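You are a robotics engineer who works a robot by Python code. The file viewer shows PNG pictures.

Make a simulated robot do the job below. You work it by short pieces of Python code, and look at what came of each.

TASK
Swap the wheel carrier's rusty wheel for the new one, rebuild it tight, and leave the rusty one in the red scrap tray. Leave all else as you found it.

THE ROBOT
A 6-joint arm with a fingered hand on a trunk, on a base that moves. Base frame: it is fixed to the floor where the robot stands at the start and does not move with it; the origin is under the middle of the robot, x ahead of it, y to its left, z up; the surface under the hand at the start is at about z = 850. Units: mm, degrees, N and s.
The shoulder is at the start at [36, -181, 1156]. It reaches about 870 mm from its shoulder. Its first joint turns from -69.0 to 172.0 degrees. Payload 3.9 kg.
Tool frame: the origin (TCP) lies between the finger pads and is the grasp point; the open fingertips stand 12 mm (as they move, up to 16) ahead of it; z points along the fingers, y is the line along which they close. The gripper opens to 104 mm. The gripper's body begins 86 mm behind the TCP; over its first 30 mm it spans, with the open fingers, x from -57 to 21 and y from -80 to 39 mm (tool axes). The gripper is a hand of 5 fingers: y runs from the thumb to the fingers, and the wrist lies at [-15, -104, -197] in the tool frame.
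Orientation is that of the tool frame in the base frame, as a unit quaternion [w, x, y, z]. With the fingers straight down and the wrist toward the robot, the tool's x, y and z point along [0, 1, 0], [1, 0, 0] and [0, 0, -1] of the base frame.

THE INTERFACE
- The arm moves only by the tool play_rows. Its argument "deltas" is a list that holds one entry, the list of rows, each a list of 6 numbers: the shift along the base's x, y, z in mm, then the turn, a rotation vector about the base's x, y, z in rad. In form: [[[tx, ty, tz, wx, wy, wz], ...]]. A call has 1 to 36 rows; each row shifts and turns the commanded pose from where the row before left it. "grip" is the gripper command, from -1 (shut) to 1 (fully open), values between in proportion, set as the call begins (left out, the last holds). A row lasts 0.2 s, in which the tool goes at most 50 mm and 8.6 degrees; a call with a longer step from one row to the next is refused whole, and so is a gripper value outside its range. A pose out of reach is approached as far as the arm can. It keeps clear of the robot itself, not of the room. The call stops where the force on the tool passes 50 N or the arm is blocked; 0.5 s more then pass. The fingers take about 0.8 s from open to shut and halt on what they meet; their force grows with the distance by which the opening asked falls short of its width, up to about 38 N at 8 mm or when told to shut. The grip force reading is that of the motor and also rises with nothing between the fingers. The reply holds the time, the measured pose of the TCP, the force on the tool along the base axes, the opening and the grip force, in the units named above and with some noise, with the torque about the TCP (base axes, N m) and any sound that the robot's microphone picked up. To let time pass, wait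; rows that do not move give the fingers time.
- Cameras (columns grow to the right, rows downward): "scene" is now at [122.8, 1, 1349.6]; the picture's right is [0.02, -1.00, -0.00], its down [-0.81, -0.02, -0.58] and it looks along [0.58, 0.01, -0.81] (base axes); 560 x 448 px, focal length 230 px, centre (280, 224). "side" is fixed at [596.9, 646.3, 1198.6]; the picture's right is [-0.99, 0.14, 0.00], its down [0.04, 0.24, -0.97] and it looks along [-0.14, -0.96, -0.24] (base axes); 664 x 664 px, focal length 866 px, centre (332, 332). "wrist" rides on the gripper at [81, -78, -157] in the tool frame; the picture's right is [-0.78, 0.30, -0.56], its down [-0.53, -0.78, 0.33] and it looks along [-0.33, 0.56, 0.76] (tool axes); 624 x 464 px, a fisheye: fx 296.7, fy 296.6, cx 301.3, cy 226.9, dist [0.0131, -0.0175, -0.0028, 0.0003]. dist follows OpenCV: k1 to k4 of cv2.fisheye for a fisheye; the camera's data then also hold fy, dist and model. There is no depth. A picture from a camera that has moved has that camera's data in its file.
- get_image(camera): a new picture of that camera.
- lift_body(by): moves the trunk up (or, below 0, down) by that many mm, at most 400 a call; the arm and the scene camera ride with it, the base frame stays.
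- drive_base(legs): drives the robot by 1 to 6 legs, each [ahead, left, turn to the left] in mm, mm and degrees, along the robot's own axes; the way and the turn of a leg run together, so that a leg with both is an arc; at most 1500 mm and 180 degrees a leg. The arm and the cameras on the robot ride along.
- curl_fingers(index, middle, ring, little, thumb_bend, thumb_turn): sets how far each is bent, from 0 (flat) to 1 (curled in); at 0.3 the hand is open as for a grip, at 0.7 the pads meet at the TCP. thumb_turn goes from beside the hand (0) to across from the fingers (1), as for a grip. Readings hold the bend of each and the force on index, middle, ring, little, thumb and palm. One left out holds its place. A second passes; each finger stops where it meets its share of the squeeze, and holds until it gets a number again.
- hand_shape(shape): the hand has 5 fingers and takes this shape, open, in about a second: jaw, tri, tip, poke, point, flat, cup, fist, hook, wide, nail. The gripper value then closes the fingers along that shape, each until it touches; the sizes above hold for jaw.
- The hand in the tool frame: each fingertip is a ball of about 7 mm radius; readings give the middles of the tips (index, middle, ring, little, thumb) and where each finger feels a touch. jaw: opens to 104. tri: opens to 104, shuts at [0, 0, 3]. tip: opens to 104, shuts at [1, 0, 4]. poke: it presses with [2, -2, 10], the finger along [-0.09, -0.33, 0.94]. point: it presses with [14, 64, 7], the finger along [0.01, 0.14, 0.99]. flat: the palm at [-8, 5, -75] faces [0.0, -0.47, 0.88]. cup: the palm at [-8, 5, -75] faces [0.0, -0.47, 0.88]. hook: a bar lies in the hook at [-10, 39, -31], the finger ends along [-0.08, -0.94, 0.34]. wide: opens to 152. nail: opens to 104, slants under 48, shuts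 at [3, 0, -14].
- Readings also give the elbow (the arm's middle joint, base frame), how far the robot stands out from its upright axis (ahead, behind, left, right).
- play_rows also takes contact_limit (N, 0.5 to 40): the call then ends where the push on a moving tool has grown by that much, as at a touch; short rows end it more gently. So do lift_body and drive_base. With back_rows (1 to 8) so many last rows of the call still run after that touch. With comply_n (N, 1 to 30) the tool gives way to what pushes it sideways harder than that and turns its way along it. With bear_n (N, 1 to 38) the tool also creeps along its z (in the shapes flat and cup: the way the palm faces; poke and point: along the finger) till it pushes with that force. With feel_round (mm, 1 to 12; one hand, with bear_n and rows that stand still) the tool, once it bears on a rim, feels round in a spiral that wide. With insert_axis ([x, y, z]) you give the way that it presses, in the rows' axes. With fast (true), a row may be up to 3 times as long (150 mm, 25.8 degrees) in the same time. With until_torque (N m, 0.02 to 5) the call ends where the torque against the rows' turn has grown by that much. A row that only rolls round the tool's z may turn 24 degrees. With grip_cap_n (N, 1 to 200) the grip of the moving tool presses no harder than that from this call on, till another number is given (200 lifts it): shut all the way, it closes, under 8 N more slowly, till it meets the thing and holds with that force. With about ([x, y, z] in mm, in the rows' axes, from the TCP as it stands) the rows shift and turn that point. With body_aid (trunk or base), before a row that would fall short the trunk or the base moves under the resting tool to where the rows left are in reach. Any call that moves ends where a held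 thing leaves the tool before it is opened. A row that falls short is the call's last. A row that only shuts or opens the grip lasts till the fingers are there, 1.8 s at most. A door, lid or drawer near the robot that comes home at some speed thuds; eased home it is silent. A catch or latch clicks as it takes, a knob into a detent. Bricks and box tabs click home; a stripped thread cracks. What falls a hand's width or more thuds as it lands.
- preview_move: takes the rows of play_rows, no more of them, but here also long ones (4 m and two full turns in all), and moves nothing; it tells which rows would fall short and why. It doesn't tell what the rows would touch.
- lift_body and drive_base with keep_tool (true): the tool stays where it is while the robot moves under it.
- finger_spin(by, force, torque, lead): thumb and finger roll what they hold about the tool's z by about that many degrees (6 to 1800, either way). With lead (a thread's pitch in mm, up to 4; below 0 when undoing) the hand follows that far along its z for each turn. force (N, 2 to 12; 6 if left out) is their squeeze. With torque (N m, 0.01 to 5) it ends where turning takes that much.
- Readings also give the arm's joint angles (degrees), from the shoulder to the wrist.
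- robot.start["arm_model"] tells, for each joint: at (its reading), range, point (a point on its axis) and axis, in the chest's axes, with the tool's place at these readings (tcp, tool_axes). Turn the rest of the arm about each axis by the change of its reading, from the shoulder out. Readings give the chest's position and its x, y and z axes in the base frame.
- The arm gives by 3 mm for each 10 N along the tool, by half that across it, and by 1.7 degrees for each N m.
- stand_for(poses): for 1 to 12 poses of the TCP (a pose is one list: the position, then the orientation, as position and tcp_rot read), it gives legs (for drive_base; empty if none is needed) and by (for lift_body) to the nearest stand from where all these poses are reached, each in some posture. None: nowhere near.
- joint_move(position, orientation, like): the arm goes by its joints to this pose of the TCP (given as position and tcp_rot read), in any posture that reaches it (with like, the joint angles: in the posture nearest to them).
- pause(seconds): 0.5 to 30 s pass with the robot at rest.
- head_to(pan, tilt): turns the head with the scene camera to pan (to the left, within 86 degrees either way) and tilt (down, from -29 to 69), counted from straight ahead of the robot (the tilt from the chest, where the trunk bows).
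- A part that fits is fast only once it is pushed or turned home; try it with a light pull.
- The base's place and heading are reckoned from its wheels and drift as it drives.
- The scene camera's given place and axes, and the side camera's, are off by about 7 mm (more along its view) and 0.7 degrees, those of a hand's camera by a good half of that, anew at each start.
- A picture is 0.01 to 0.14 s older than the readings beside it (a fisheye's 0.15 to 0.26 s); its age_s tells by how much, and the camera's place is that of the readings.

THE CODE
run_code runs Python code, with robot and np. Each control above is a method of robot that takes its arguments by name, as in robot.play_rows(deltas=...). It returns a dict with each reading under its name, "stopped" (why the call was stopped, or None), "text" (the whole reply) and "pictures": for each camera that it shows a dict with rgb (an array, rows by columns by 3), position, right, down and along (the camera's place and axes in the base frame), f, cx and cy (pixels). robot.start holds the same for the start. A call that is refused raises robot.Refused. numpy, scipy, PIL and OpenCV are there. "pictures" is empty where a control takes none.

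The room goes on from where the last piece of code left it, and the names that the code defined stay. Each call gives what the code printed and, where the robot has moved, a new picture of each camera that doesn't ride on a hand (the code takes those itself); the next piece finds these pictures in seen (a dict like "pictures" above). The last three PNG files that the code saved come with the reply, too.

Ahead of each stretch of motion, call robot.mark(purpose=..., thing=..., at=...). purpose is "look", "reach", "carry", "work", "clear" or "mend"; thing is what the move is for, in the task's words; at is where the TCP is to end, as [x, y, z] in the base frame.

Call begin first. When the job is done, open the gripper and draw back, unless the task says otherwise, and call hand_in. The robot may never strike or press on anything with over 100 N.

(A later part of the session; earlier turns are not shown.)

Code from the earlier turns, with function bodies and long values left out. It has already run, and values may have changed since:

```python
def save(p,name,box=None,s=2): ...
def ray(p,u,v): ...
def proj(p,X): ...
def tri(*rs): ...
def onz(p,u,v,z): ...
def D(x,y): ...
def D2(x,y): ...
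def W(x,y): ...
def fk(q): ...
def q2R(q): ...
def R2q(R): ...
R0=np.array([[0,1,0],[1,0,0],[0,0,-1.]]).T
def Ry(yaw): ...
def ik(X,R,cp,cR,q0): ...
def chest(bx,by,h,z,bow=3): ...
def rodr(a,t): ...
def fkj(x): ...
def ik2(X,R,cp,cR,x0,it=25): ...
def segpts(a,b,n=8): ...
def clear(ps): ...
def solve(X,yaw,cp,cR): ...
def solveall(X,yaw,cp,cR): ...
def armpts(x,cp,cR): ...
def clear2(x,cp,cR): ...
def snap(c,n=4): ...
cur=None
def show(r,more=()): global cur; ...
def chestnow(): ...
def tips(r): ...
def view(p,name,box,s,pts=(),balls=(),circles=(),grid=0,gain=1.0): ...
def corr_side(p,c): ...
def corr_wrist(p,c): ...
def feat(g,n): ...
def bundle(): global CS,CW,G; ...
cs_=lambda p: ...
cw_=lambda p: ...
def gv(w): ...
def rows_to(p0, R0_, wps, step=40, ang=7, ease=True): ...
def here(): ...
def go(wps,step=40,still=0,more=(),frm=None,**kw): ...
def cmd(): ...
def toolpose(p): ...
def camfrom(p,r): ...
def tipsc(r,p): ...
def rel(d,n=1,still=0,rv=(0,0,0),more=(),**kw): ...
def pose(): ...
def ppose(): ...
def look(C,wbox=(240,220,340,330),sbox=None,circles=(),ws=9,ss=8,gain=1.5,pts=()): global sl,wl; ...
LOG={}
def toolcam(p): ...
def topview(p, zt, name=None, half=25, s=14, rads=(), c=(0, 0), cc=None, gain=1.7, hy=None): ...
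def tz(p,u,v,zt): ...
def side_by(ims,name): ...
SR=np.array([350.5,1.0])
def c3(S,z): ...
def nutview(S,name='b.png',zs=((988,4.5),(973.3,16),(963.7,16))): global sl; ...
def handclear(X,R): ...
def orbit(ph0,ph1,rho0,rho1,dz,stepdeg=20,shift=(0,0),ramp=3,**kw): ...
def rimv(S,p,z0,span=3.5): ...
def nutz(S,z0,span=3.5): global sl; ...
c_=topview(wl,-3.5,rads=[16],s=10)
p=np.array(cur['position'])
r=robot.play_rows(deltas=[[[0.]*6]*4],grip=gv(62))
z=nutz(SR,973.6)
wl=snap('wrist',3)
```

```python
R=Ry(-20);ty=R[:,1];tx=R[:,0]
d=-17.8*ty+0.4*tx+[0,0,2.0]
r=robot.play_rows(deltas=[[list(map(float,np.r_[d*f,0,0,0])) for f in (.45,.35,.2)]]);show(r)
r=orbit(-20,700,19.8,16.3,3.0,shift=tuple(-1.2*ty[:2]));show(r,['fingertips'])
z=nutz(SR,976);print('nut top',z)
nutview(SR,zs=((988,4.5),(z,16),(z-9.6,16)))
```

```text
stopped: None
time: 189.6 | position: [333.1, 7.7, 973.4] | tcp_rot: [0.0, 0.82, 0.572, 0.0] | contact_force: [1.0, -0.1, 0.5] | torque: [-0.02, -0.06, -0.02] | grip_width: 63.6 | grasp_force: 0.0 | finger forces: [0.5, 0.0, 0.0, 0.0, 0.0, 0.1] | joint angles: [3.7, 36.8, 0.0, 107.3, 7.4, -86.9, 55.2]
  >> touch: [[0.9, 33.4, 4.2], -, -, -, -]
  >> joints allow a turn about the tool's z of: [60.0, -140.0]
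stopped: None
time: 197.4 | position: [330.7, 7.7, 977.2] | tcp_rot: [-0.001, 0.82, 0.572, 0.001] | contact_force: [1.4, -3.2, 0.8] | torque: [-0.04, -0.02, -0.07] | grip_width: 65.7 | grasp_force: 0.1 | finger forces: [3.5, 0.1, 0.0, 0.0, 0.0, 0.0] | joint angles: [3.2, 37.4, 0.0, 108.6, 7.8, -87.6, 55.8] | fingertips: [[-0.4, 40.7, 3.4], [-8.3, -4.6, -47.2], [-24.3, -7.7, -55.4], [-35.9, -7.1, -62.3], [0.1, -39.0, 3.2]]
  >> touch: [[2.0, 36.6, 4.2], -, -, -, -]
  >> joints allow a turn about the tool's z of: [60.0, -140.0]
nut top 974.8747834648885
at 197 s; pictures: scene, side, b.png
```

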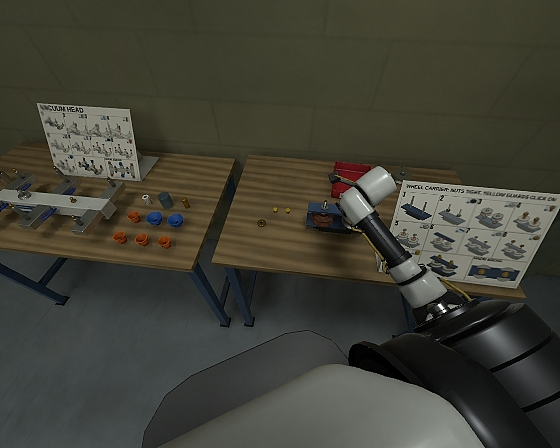

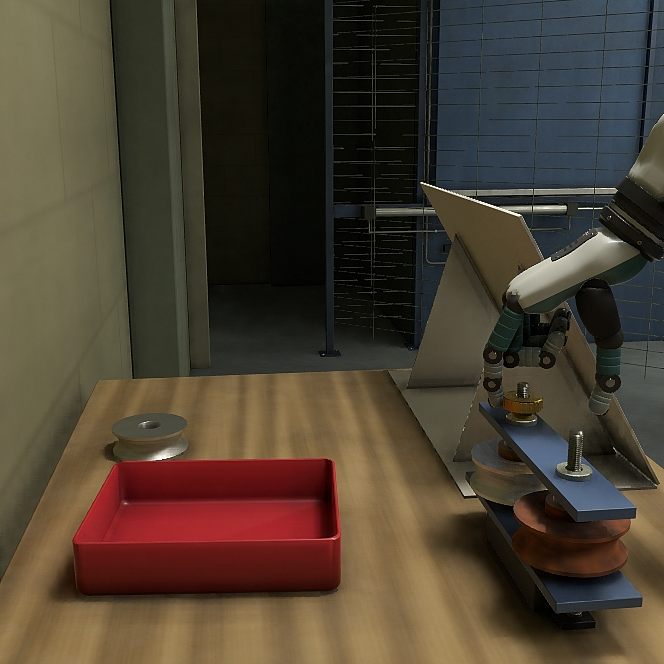

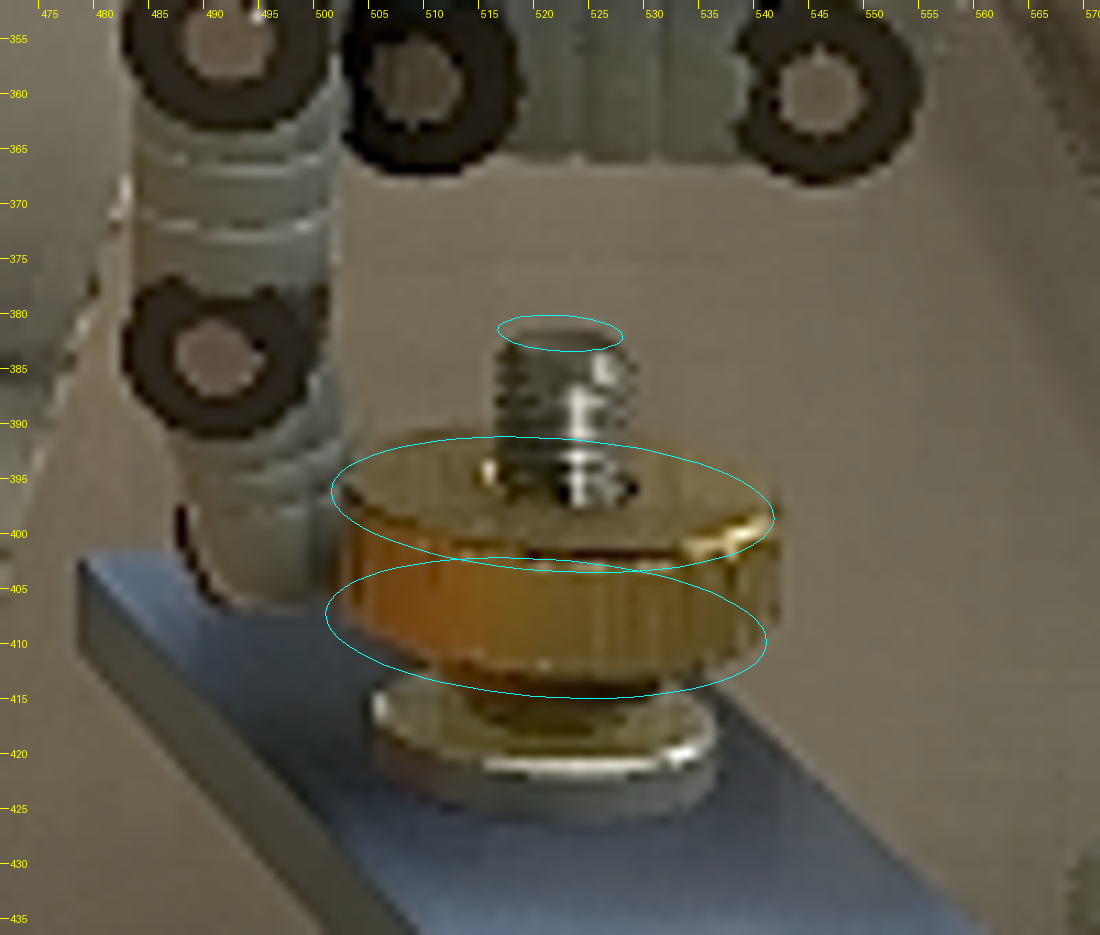

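```python
r=orbit(-20,700,16.3,15.8,1.5);show(r,['fingertips'])
nutview(SR,zs=((988,4.5),(979.6,16),(970,16)))
```

```text
stopped: None
time: 205.1 | position: [330.2, 8.2, 976.3] | tcp_rot: [0.001, 0.82, 0.572, 0.001] | contact_force: [2.0, -3.8, 1.0] | torque: [-0.06, -0.07, -0.09] | grip_width: 66.2 | grasp_force: 0.1 | finger forces: [4.4, 0.0, 0.0, 0.0, 0.0, 0.0] | joint angles: [3.1, 37.2, 0.0, 108.8, 7.5, -87.6, 55.9] | fingertips: [[-0.4, 40.7, 3.4], [-8.3, -4.6, -47.2], [-24.3, -7.7, -55.4], [-35.9, -7.1, -62.3], [0.1, -39.0, 3.2]]
  >> touch: [[1.2, 36.5, 4.5], -, -, -, -]
  >> joints allow a turn about the tool's z of: [60.0, -140.0]
at 205 s; pictures: scene, side, b.png
```

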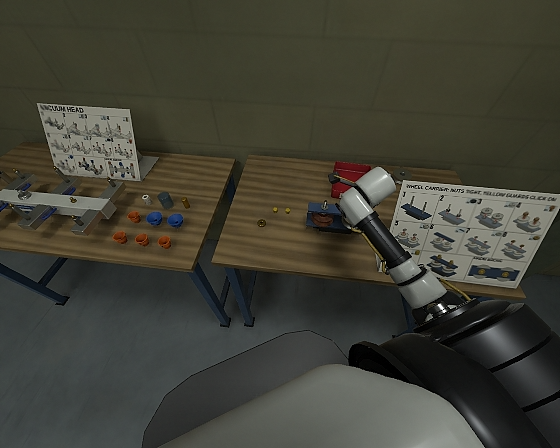

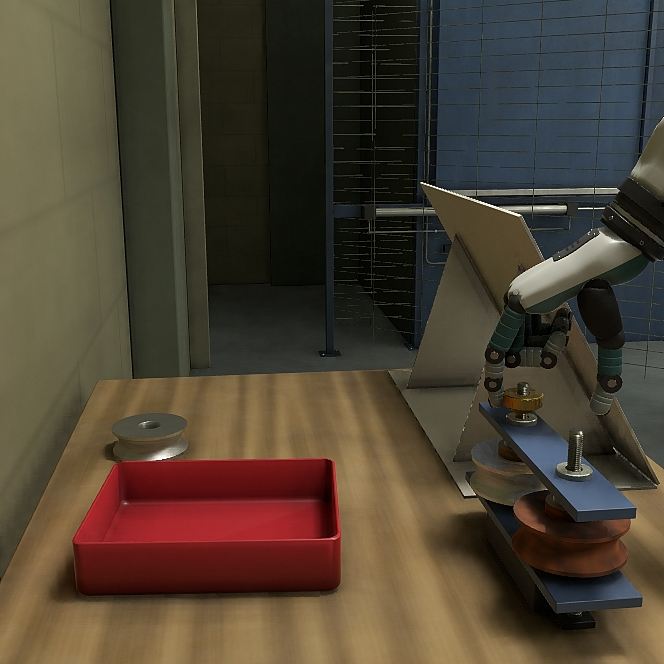

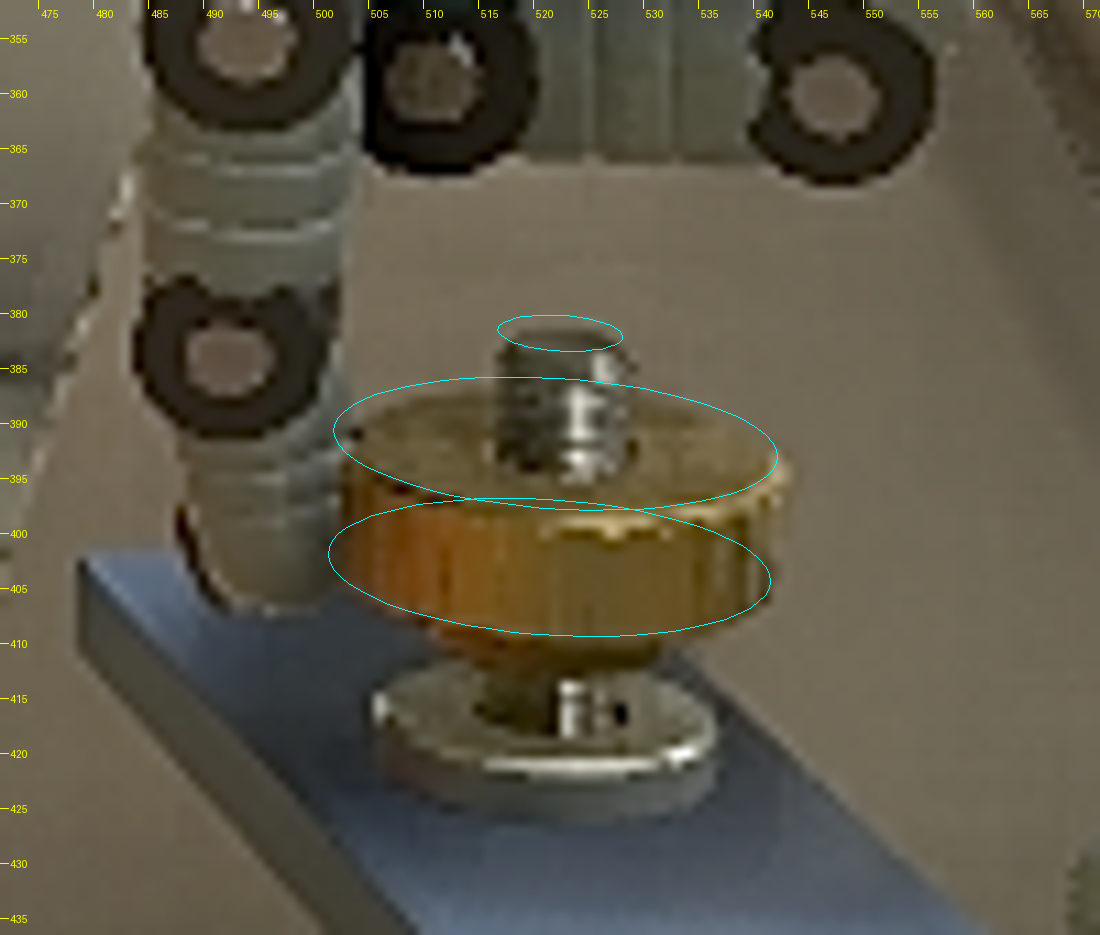

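```python
r=orbit(-20,340,15.8,15.8,1.0);show(r,['fingertips'])
F=np.array(r['contact_force']);print('radial',F@ty,'drag',F@tx)
nutview(SR,zs=((988,4.5),(979.6,16),(970,16)))
```

```text
stopped: None
time: 209.3 | position: [329.8, 8.1, 978.9] | tcp_rot: [0.0, 0.819, 0.573, 0.002] | contact_force: [4.5, -0.6, 0.6] | torque: [0.0, 0.01, -0.01] | grip_width: 66.1 | grasp_force: 0.0 | finger forces: [4.4, 0.1, 0.0, 0.0, 0.0, 0.1] | joint angles: [3.1, 37.4, 0.0, 109.1, 7.8, -87.8, 55.8] | fingertips: [[-0.4, 40.7, 3.4], [-8.3, -4.6, -47.2], [-24.3, -7.7, -55.4], [-35.9, -7.1, -62.3], [0.1, -39.0, 3.2]]
  >> touch: [[-0.2, 35.7, 3.6], -, -, -, -]
  >> joints allow a turn about the tool's z of: [60.0, -140.0]
radial 4.433828879531989 drag 0.9752750724939638
at 209 s; pictures: scene, side, b.png
```

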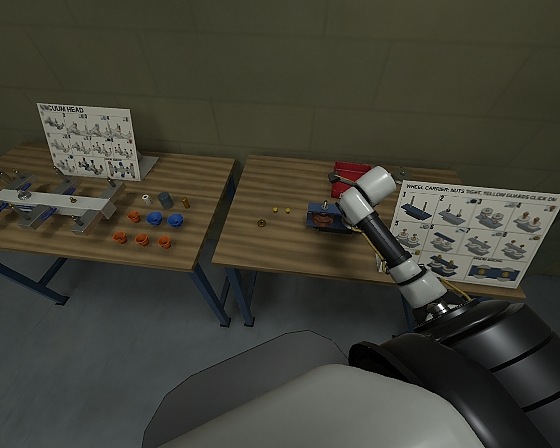

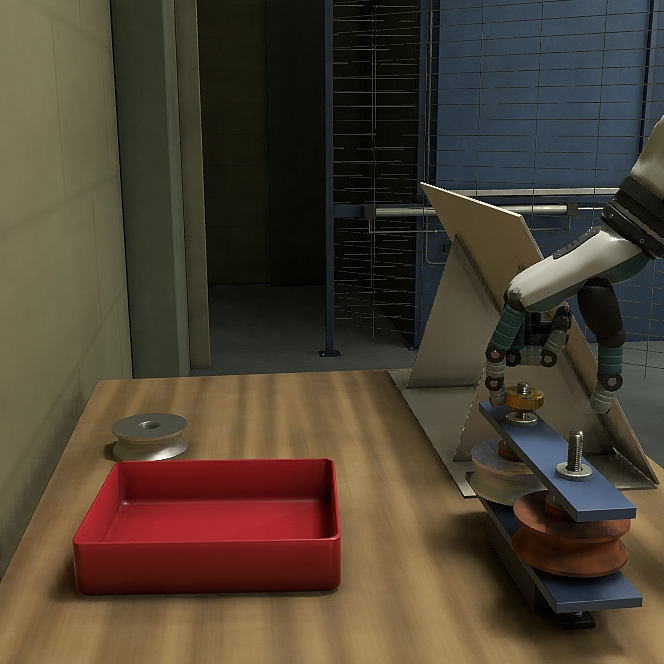

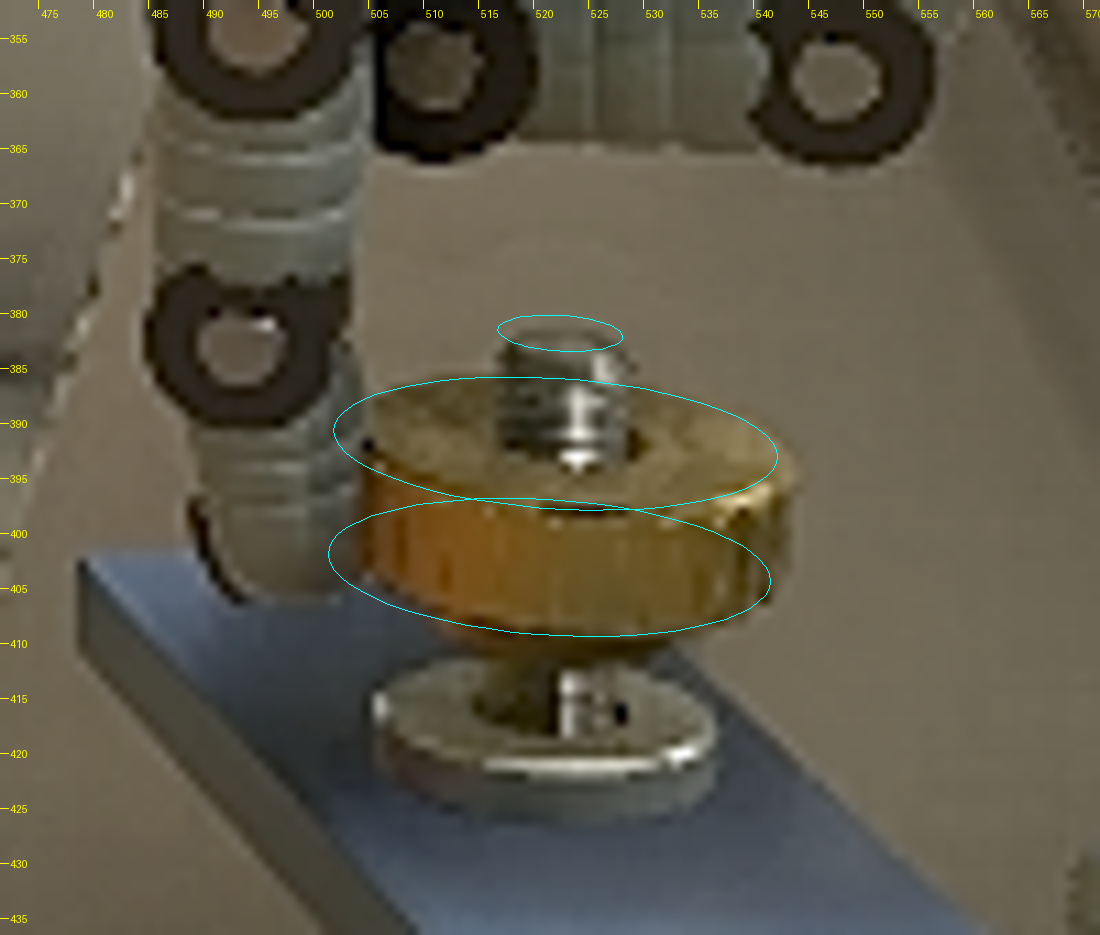

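```python
robot.mark(purpose='reach',thing='nut over the good wheel',at=[350.3,1.2,978])
d=22.6*ty+[0,0,-0.5]
r=robot.play_rows(deltas=[[list(map(float,np.r_[d*f,0,0,0])) for f in (.45,.35,.2)]+[[0.]*6]]);show(r)
wl=snap('wrist',3);c_=topview(wl,r['position'][2]-979.6,rads=[16],s=12)
r=rel((0,0,0),grip=-1,grip_cap_n=6,more=['fingertips'])
robot.mark(purpose='work',thing='nut over the good wheel',at=[350.3,1.2,1008])
r=rel((0,0,12),n=5,contact_limit=4,more=['fingertips'])
nutview(SR,zs=((988,4.5),))
wl=snap('wrist',3);side_by([c_,topview(wl,-1.5,rads=[16],s=12)],'a.png')
```

```text
stopped: None
time: 210.6 | position: [349.6, 1.0, 976.5] | tcp_rot: [0.0, 0.819, 0.573, 0.001] | contact_force: [0.4, -0.2, -0.3] | torque: [0.0, 0.0, 0.01] | grip_width: 60.8 | grasp_force: 0.1 | finger forces: [0.1, 0.0, 0.1, 0.0, 0.1, 0.0] | joint angles: [6.1, 37.8, 0.0, 104.2, 8.9, -85.7, 53.8]
  >> joints allow a turn about the tool's z of: [60.0, -140.0]
stopped: None
time: 213.0 | position: [351.5, 1.5, 977.8] | tcp_rot: [0.0, 0.819, 0.573, 0.001] | contact_force: [1.9, -0.4, 0.5] | torque: [0.01, -0.04, 0.01] | grip_width: 24.1 | grasp_force: 6.2 | finger forces: [6.2, 0.0, 0.0, 0.0, 4.2, 0.0] | joint angles: [6.3, 37.7, 0.0, 104.1, 8.8, -85.7, 53.7] | fingertips: [[-0.7, 17.3, 4.3], [-8.5, -4.3, -51.8], [-25.2, -7.5, -60.4], [-35.5, -8.3, -65.6], [0.4, -21.6, 3.1]]
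  >> mean force: [0.54, -0.26, -0.1]
  >> touch: [[-0.5, 14.6, 3.8], -, -, -, [-0.2, -16.6, 2.9]]
  >> joints allow a turn about the tool's z of: [60.0, -140.0]
stopped: None
time: 214.4 | position: [349.0, 2.0, 988.4] | tcp_rot: [0.0, 0.819, 0.573, 0.001] | contact_force: [1.5, -1.9, -1.5] | torque: [-0.04, -0.02, 0.02] | grip_width: 22.3 | grasp_force: 5.9 | finger forces: [6.3, 0.1, 0.0, 0.0, 4.3, 0.1] | joint angles: [6.8, 38.7, 0.0, 105.5, 9.9, -87.4, 54.0] | fingertips: [[-0.1, 18.9, 4.5], [-7.7, -1.8, -59.0], [-25.2, -3.9, -66.2], [-36.3, -6.7, -71.2], [-0.1, -20.9, 2.6]]
  >> touch: [[0.2, 14.3, 4.4], -, -, -, [0.0, -15.9, 3.6]]
  >> joints allow a turn about the tool's z of: [60.0, -130.0]
at 214 s; pictures: scene, side, b.png, a.png
```

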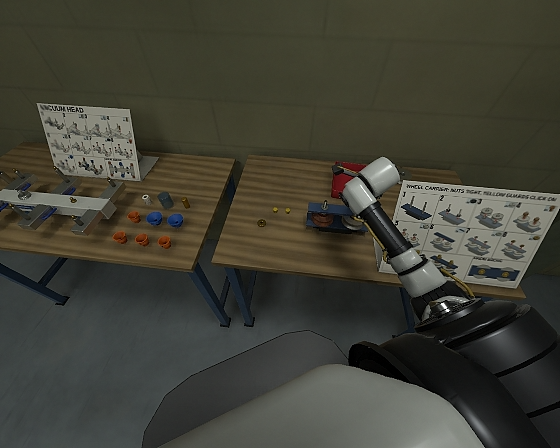

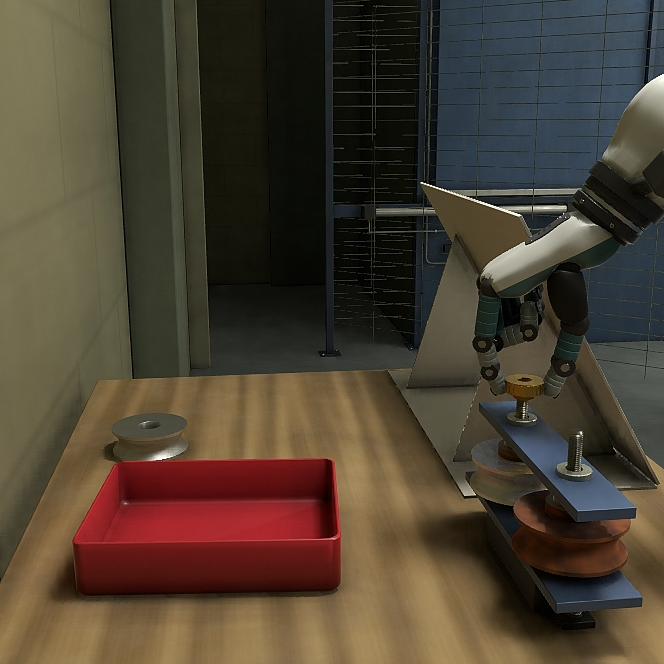

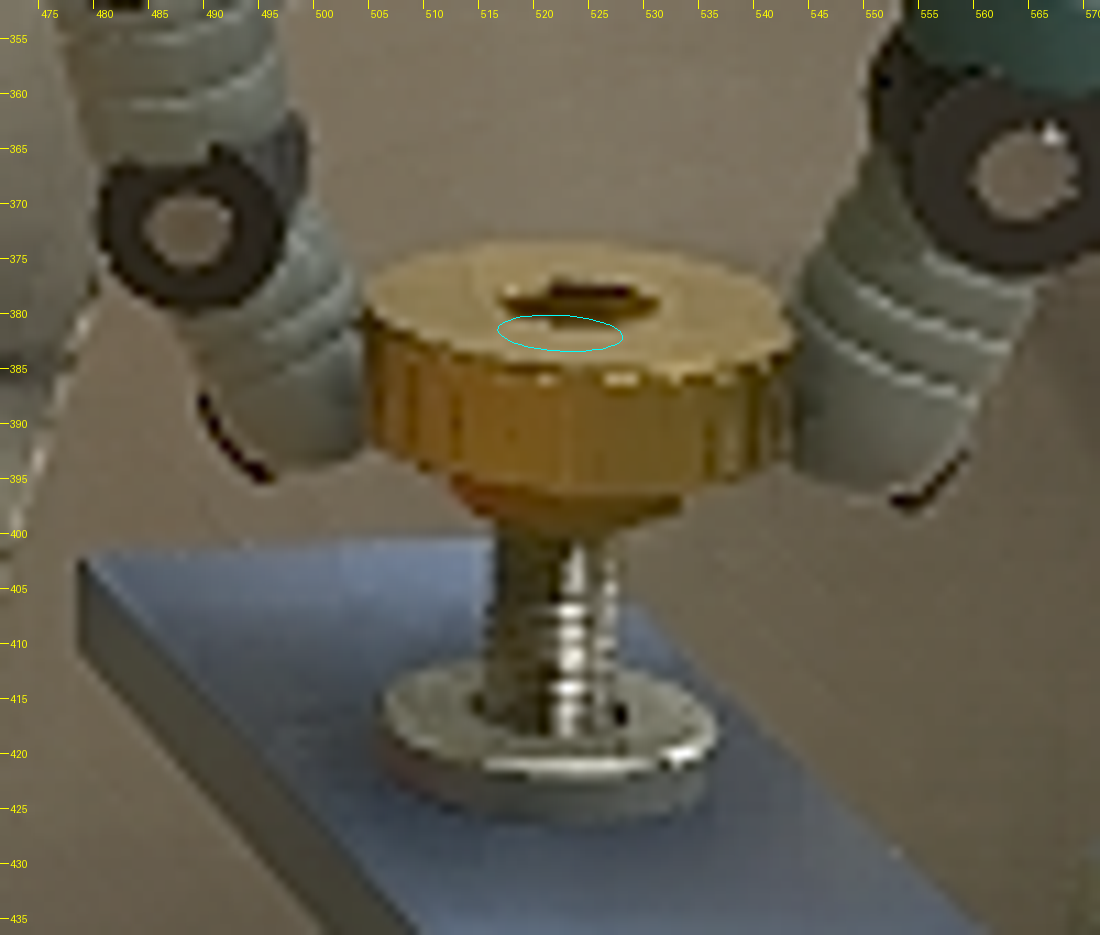

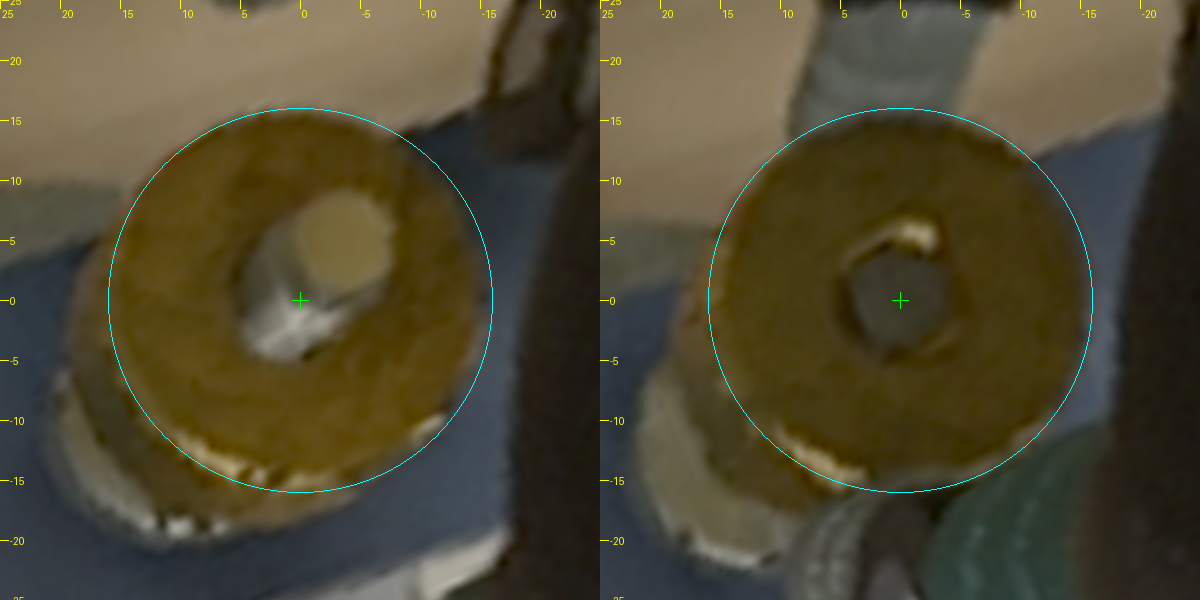

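```python
robot.mark(purpose='carry',thing='nut (right)',at=[335,283,863])
p=np.array(cur['position'])
r=go([(p+[0.9,-0.8,4],None,4),(p+[0.9,-0.8,14],None,4),(p+[0.9,-0.8,24],None,10),((350,35,1024),Ry(-17),22),((346,130,1024),Ry(-8),38),((340,225,995),R0,38),((336,276,930),R0,38),((335,283,890),R0,25),((335,283,871),R0,10)])
r=rel((0,0,-12),n=7,contact_limit=2.0,more=['fingertips'])
wl=snap('wrist',3);topview(wl,-2.5,'a.png',rads=[16],s=14)
sdP=snap('side',8)
view(cs_(sdP),'b.png',(455,370,660,620),5,grid=10,gain=1.5)
```

```text
stopped: None
time: 219.0 | position: [336.2, 282.2, 871.9] | tcp_rot: [0.0, 0.706, 0.708, -0.002] | contact_force: [0.8, -0.6, -1.0] | torque: [0.02, -0.02, 0.0] | grip_width: 23.3 | grasp_force: 6.6 | finger forces: [5.4, 0.0, 0.0, 0.1, 5.4, 0.1] | joint angles: [22.4, -6.4, 0.0, 74.6, -25.5, -65.3, 33.1]
  >> touch: [[0.1, 13.3, 3.9], -, -, -, [1.7, -15.7, 2.3]]
  >> joints allow a turn about the tool's z of: [80.0, -110.0]
stopped: stopped in row 7: the force on the tool changed by as much as was asked; the commanded pose now lies on the row's line, as far along as the tool got
time: 221.0 | position: [336.2, 282.8, 863.3] | tcp_rot: [0.001, 0.706, 0.708, -0.002] | contact_force: [-0.9, -0.2, -0.1] | torque: [0.01, -0.02, 0.01] | grip_width: 23.7 | grasp_force: 5.9 | finger forces: [6.2, 0.0, 0.1, 0.1, 5.6, 0.1] | joint angles: [22.3, -6.3, 0.0, 73.0, -25.7, -63.7, 33.8] | fingertips: [[-0.7, 17.2, 4.2], [-7.7, -1.8, -59.0], [-25.2, -3.9, -66.2], [-36.3, -6.7, -71.2], [1.7, -23.1, 3.1]]
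  >> touch: [[0.9, 13.0, 4.5], -, -, -, [0.6, -16.9, 3.7]]
  >> joints allow a turn about the tool's z of: [80.0, -110.0]
  >> stopped in row 7: the force on the tool changed by as much as was asked; the commanded pose now lies on the row's line, as far along as the tool got
at 221 s; pictures: scene, side, a.png, b.png
```

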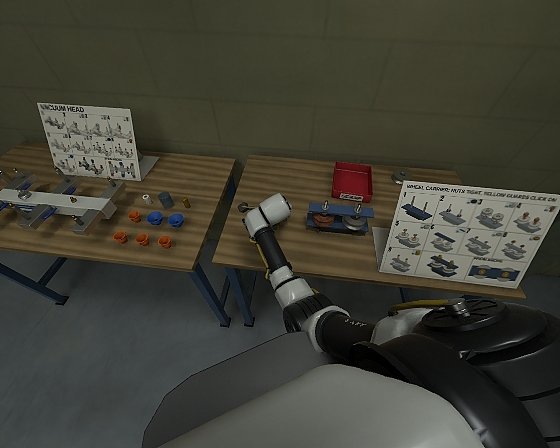

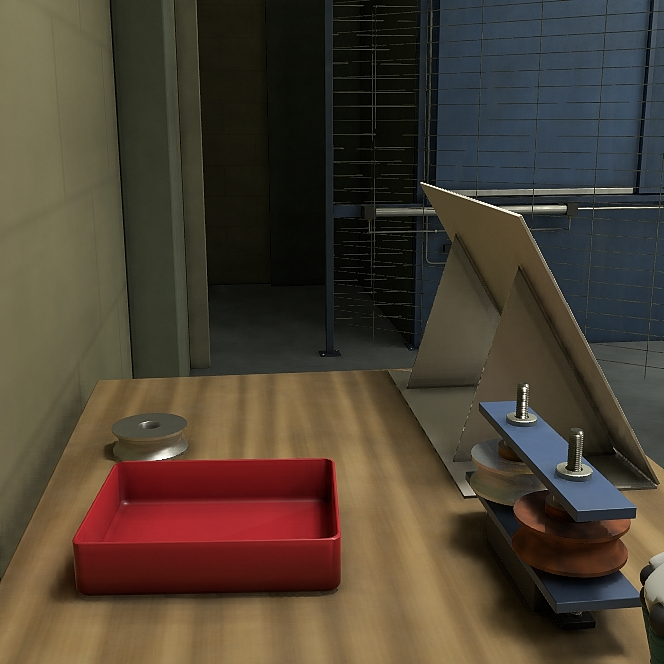

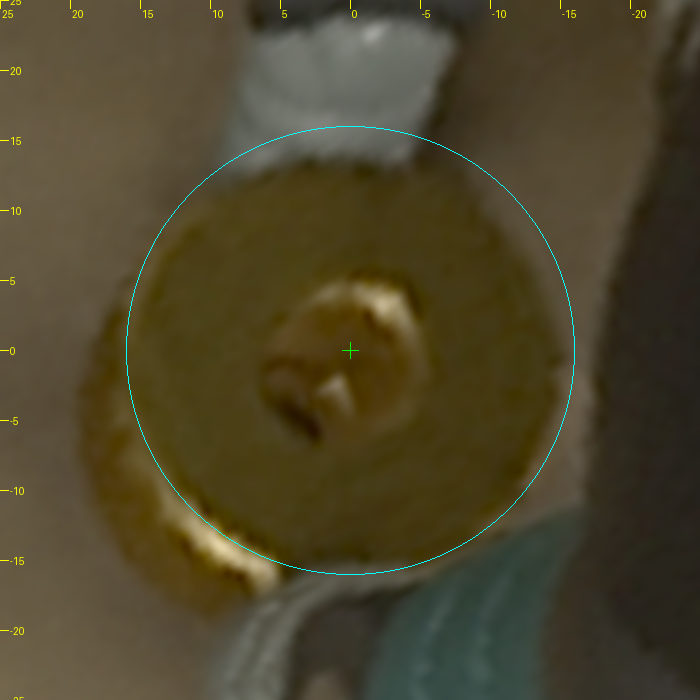

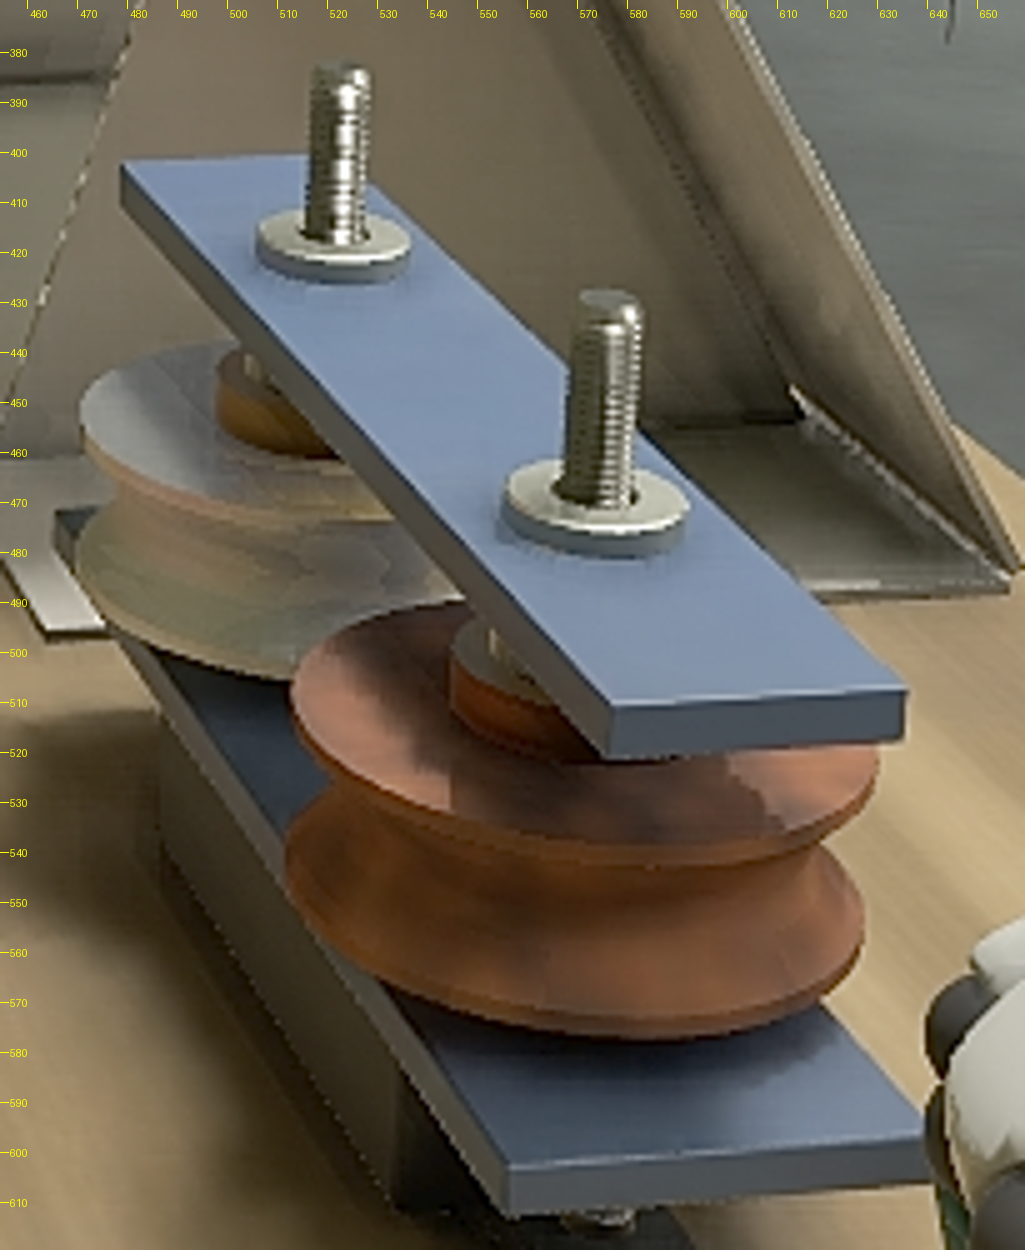

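```python
robot.mark(purpose='clear',thing='nut (right)',at=[336,283,890])
r=rel((0,0,0),still=1,grip=gv(46))
wl=snap('wrist',3);LOG['nR']=dict(pos=np.array(r['position']),w=wl)
c_=topview(wl,-3.5,rads=[16],s=7,half=65,hy=30,c=(20,0),cc=[(0,0),(49,1)]);c_.save('c.png')
robot.mark(purpose='reach',thing='top plate of the wheel carrier',at=[351.4,56.5,954])
p=np.array(cur['position'])
r=go([(p+[0,0,25],R0,13),((340,272,945),R0,32),((347,205,1005),R0,40),((351,100,1018),Ry(-1),38),((351.4,57,1006),Ry(-1),22)],grip=gv(80))
r=show(robot.hand_shape(shape='tri'),['fingertips'])
wl=snap('wrist',3);zt=r['position'][2]-954.3
topview(wl,zt,'a.png',s=5,half=125,hy=50,rads=[12.5],cc=[(54.6,0),(-54.6,0),(0,20),(0,-20)])
```

```text
stopped: None
time: 222.7 | position: [336.1, 283.3, 863.5] | tcp_rot: [0.0, 0.706, 0.708, -0.002] | contact_force: [0.2, -0.4, 0.2] | torque: [-0.01, -0.01, 0.03] | grip_width: 45.6 | grasp_force: 0.0 | finger forces: [0.0, 0.0, 0.0, 0.0, 0.0, 0.0] | joint angles: [22.3, -6.3, 0.0, 73.0, -25.7, -63.7, 33.9]
  >> mean force: [-0.14, -0.06, -0.07]
  >> joints allow a turn about the tool's z of: [80.0, -110.0]
stopped: None
time: 225.8 | position: [351.5, 55.2, 1004.2] | tcp_rot: [-0.001, 0.714, 0.7, 0.002] | contact_force: [0.6, 0.3, -0.6] | torque: [0.02, -0.02, 0.02] | grip_width: 79.1 | grasp_force: 0.1 | finger forces: [0.0, 0.0, 0.0, 0.0, 0.1, 0.1] | joint angles: [10.5, 35.4, 0.0, 108.0, 15.6, -85.3, 36.5]
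  >> joints allow a turn about the tool's z of: [70.0, -110.0]
stopped: None
time: 226.7 | position: [351.8, 55.7, 1004.2] | tcp_rot: [-0.001, 0.714, 0.7, 0.001] | contact_force: [-0.2, -0.5, -0.3] | torque: [-0.01, 0.01, 0.01] | grip_width: 98.1 | grasp_force: 0.1 | finger forces: [0.1, 0.0, 0.0, 0.0, 0.1, 0.1] | joint angles: [10.5, 35.4, 0.0, 107.9, 15.5, -85.3, 36.5] | fingertips: [[9.6, 59.5, 3.3], [-8.7, 56.3, 3.8], [-24.2, -7.1, -56.3], [-36.5, -7.6, -61.9], [-0.5, -58.0, 2.6]]
at 227 s; pictures: scene, side, c.png, a.png
```

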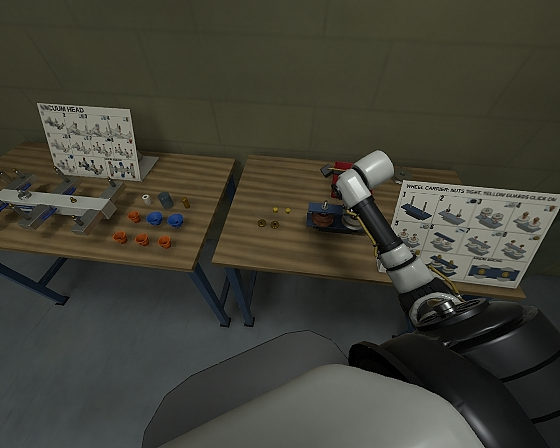

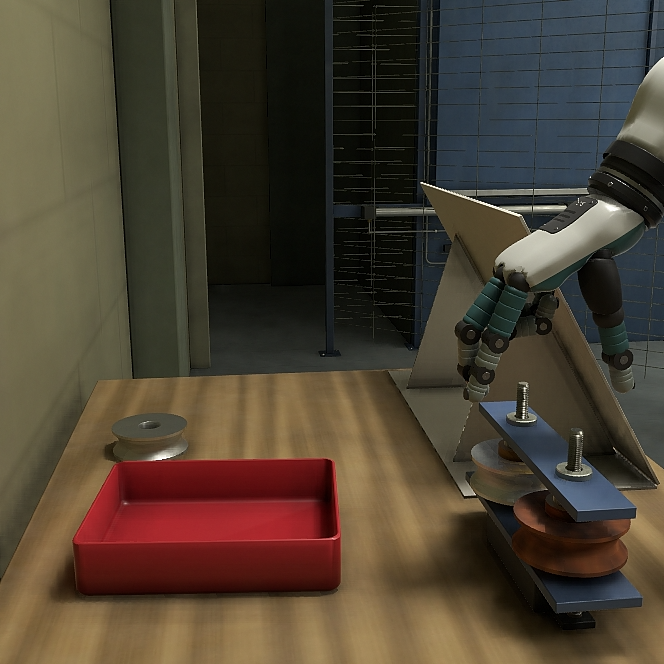

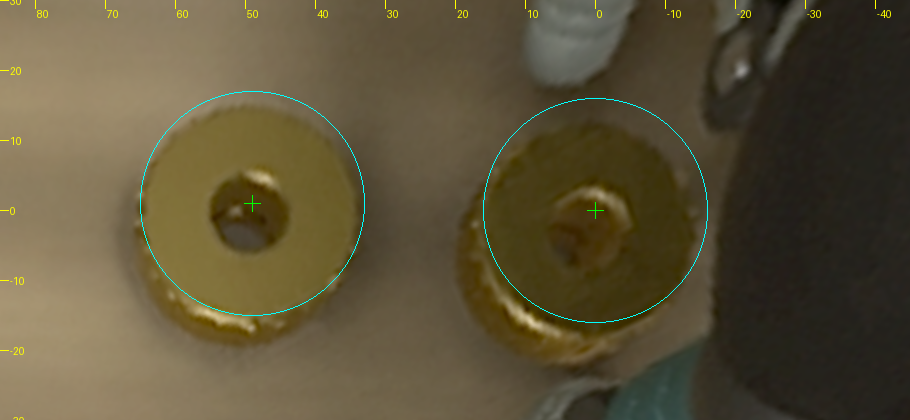

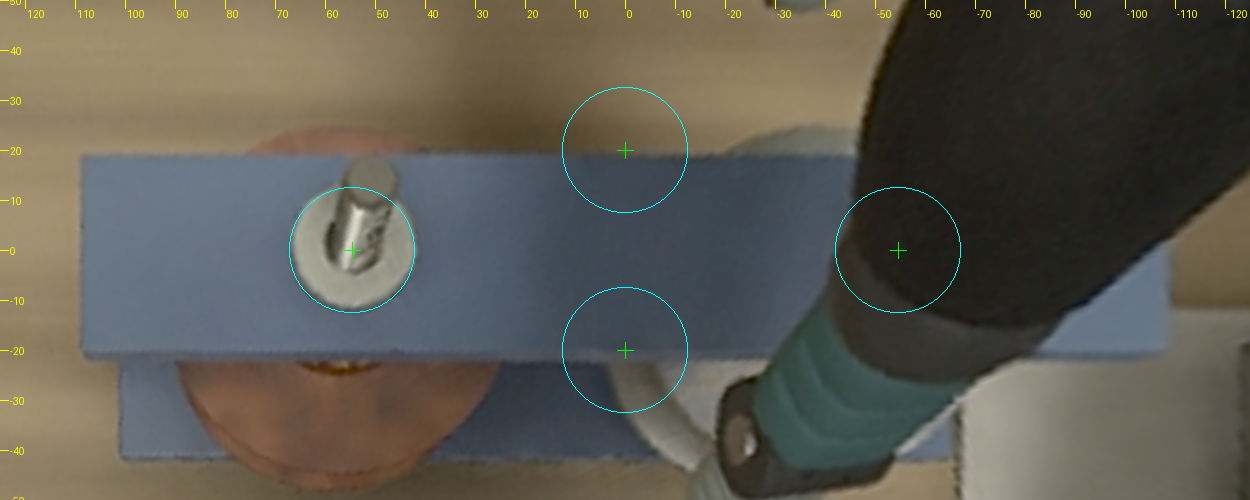

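```python
r=robot.play_rows(deltas=[[[-0.5,0.8,-14,0,0,0],[0,0,-14,0,0,0],[0,0,-8,0,0,0]]],grip=gv(56));show(r)
r=rel((0,0,953.6-r['position'][2]),n=4,still=2,contact_limit=3,more=['fingertips'])
PC=np.array([351.4,56.2])
look(c3(PC,955),wbox=(150,180,400,400),ws=4,ss=7)
```

```text
stopped: None
time: 227.8 | position: [350.1, 56.0, 967.8] | tcp_rot: [-0.001, 0.714, 0.7, 0.001] | contact_force: [0.7, 0.4, -0.2] | torque: [-0.01, 0.01, -0.01] | grip_width: 55.4 | grasp_force: 0.1 | finger forces: [0.0, 0.0, 0.0, 0.0, 0.0, 0.0] | joint angles: [8.1, 32.6, 0.0, 104.6, 12.5, -80.0, 35.7]
  >> joints allow a turn about the tool's z of: [90.0, -120.0]
stopped: None
time: 229.2 | position: [350.6, 57.6, 957.1] | tcp_rot: [-0.001, 0.714, 0.7, 0.002] | contact_force: [0.3, -0.5, 0.6] | torque: [0.01, 0.0, -0.01] | grip_width: 55.4 | grasp_force: 0.1 | finger forces: [0.0, 0.1, 0.0, 0.1, 0.1, 0.0] | joint angles: [7.7, 31.5, 0.0, 103.1, 11.5, -78.2, 35.2] | fingertips: [[9.6, 34.9, 3.8], [-8.6, 34.4, 3.8], [-24.2, -7.1, -56.3], [-36.6, -7.8, -61.8], [-0.1, -35.7, 2.1]]
  >> mean force: [-0.26, -0.05, -0.2]
  >> joints allow a turn about the tool's z of: [90.0, -140.0]
at 229 s; pictures: scene, side, a.png, b.png
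```

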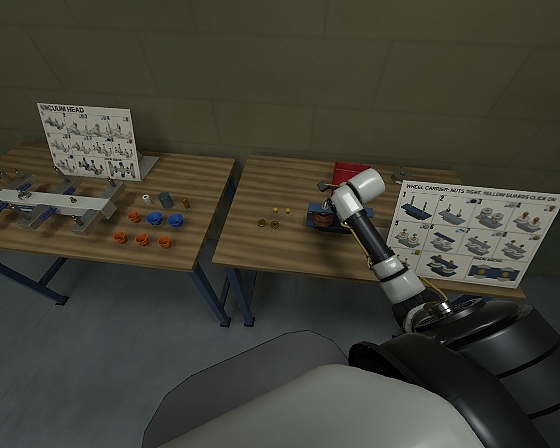

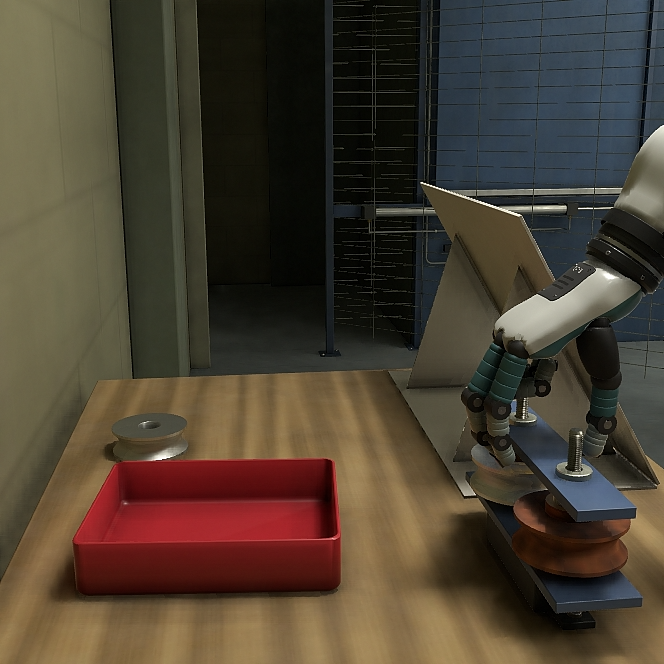

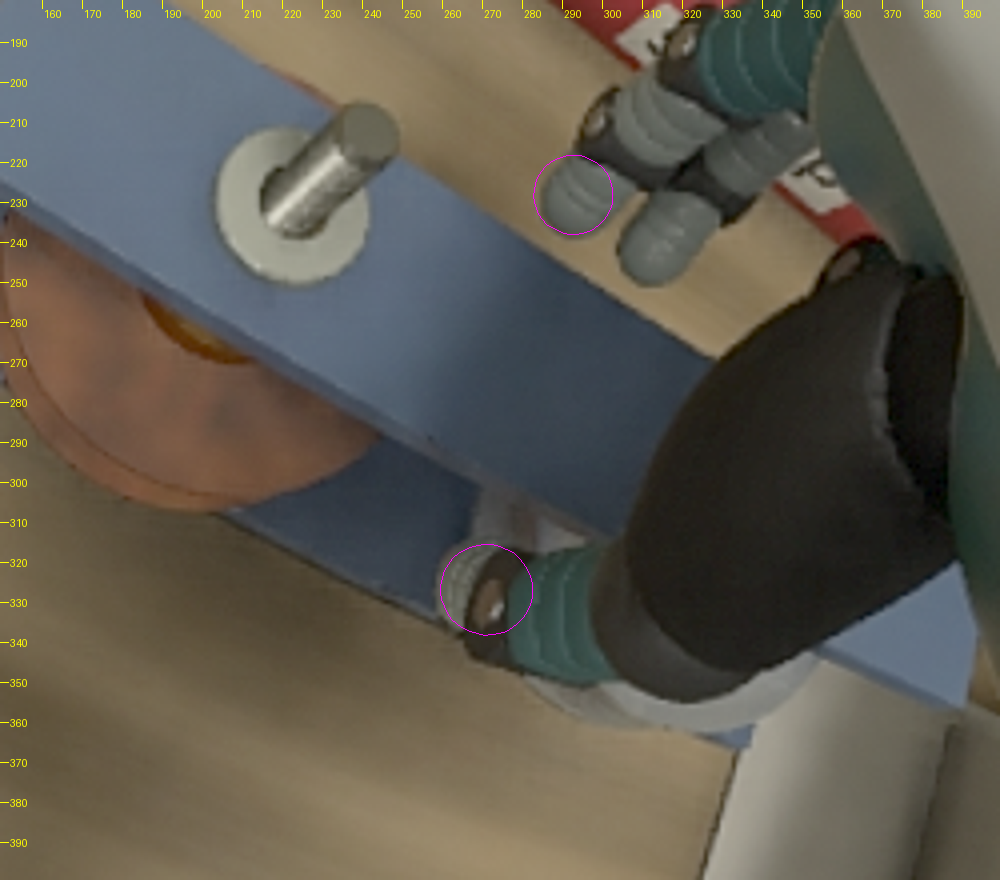

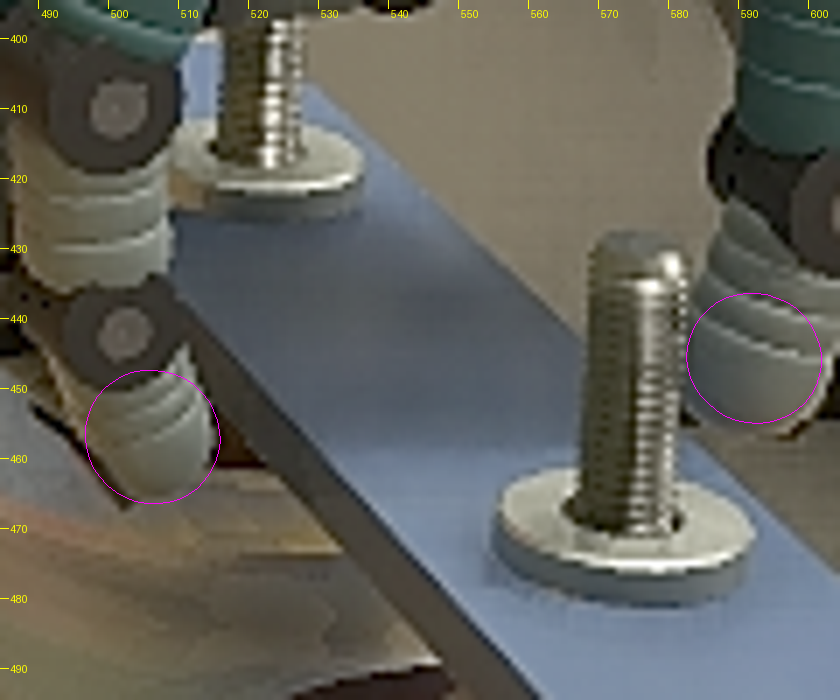

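```python
r=rel((0.6,-0.6,-3.0),still=1)
r=rel((0,0,0),grip=-1,grip_cap_n=7,more=['fingertips'])
look(c3(PC,955),wbox=(150,180,400,400),ws=4,ss=7)
```

```text
stopped: None
time: 229.8 | position: [351.5, 55.4, 952.6] | tcp_rot: [-0.001, 0.714, 0.7, 0.001] | contact_force: [-0.1, 0.2, 0.2] | torque: [0.03, -0.05, -0.04] | grip_width: 55.4 | grasp_force: 0.0 | finger forces: [0.0, 0.0, 0.1, 0.1, 0.0, 0.1] | joint angles: [7.6, 31.5, 0.0, 102.5, 11.5, -77.6, 35.1]
  >> joints allow a turn about the tool's z of: [90.0, -140.0]
stopped: None
time: 231.3 | position: [351.7, 55.5, 952.3] | tcp_rot: [-0.001, 0.714, 0.7, 0.001] | contact_force: [1.3, -0.4, 0.0] | torque: [-0.03, 0.0, -0.01] | grip_width: 35.5 | grasp_force: 7.1 | finger forces: [3.9, 2.9, 0.0, 0.0, 6.0, 0.0] | joint angles: [7.6, 31.4, 0.0, 102.5, 11.5, -77.5, 35.1] | fingertips: [[9.4, 23.4, 4.3], [-9.1, 23.9, 3.6], [-25.0, -6.8, -59.5], [-35.6, -8.3, -65.7], [-0.4, -27.3, 3.2]]
  >> mean force: [0.52, 0.04, -0.02]
  >> touch: [[9.4, 19.4, 3.7], [-8.5, 19.3, 3.7], -, -, [0.1, -22.1, 2.5]]
  >> joints allow a turn about the tool's z of: [90.0, -140.0]
at 231 s; pictures: scene, side, a.png, b.png
```

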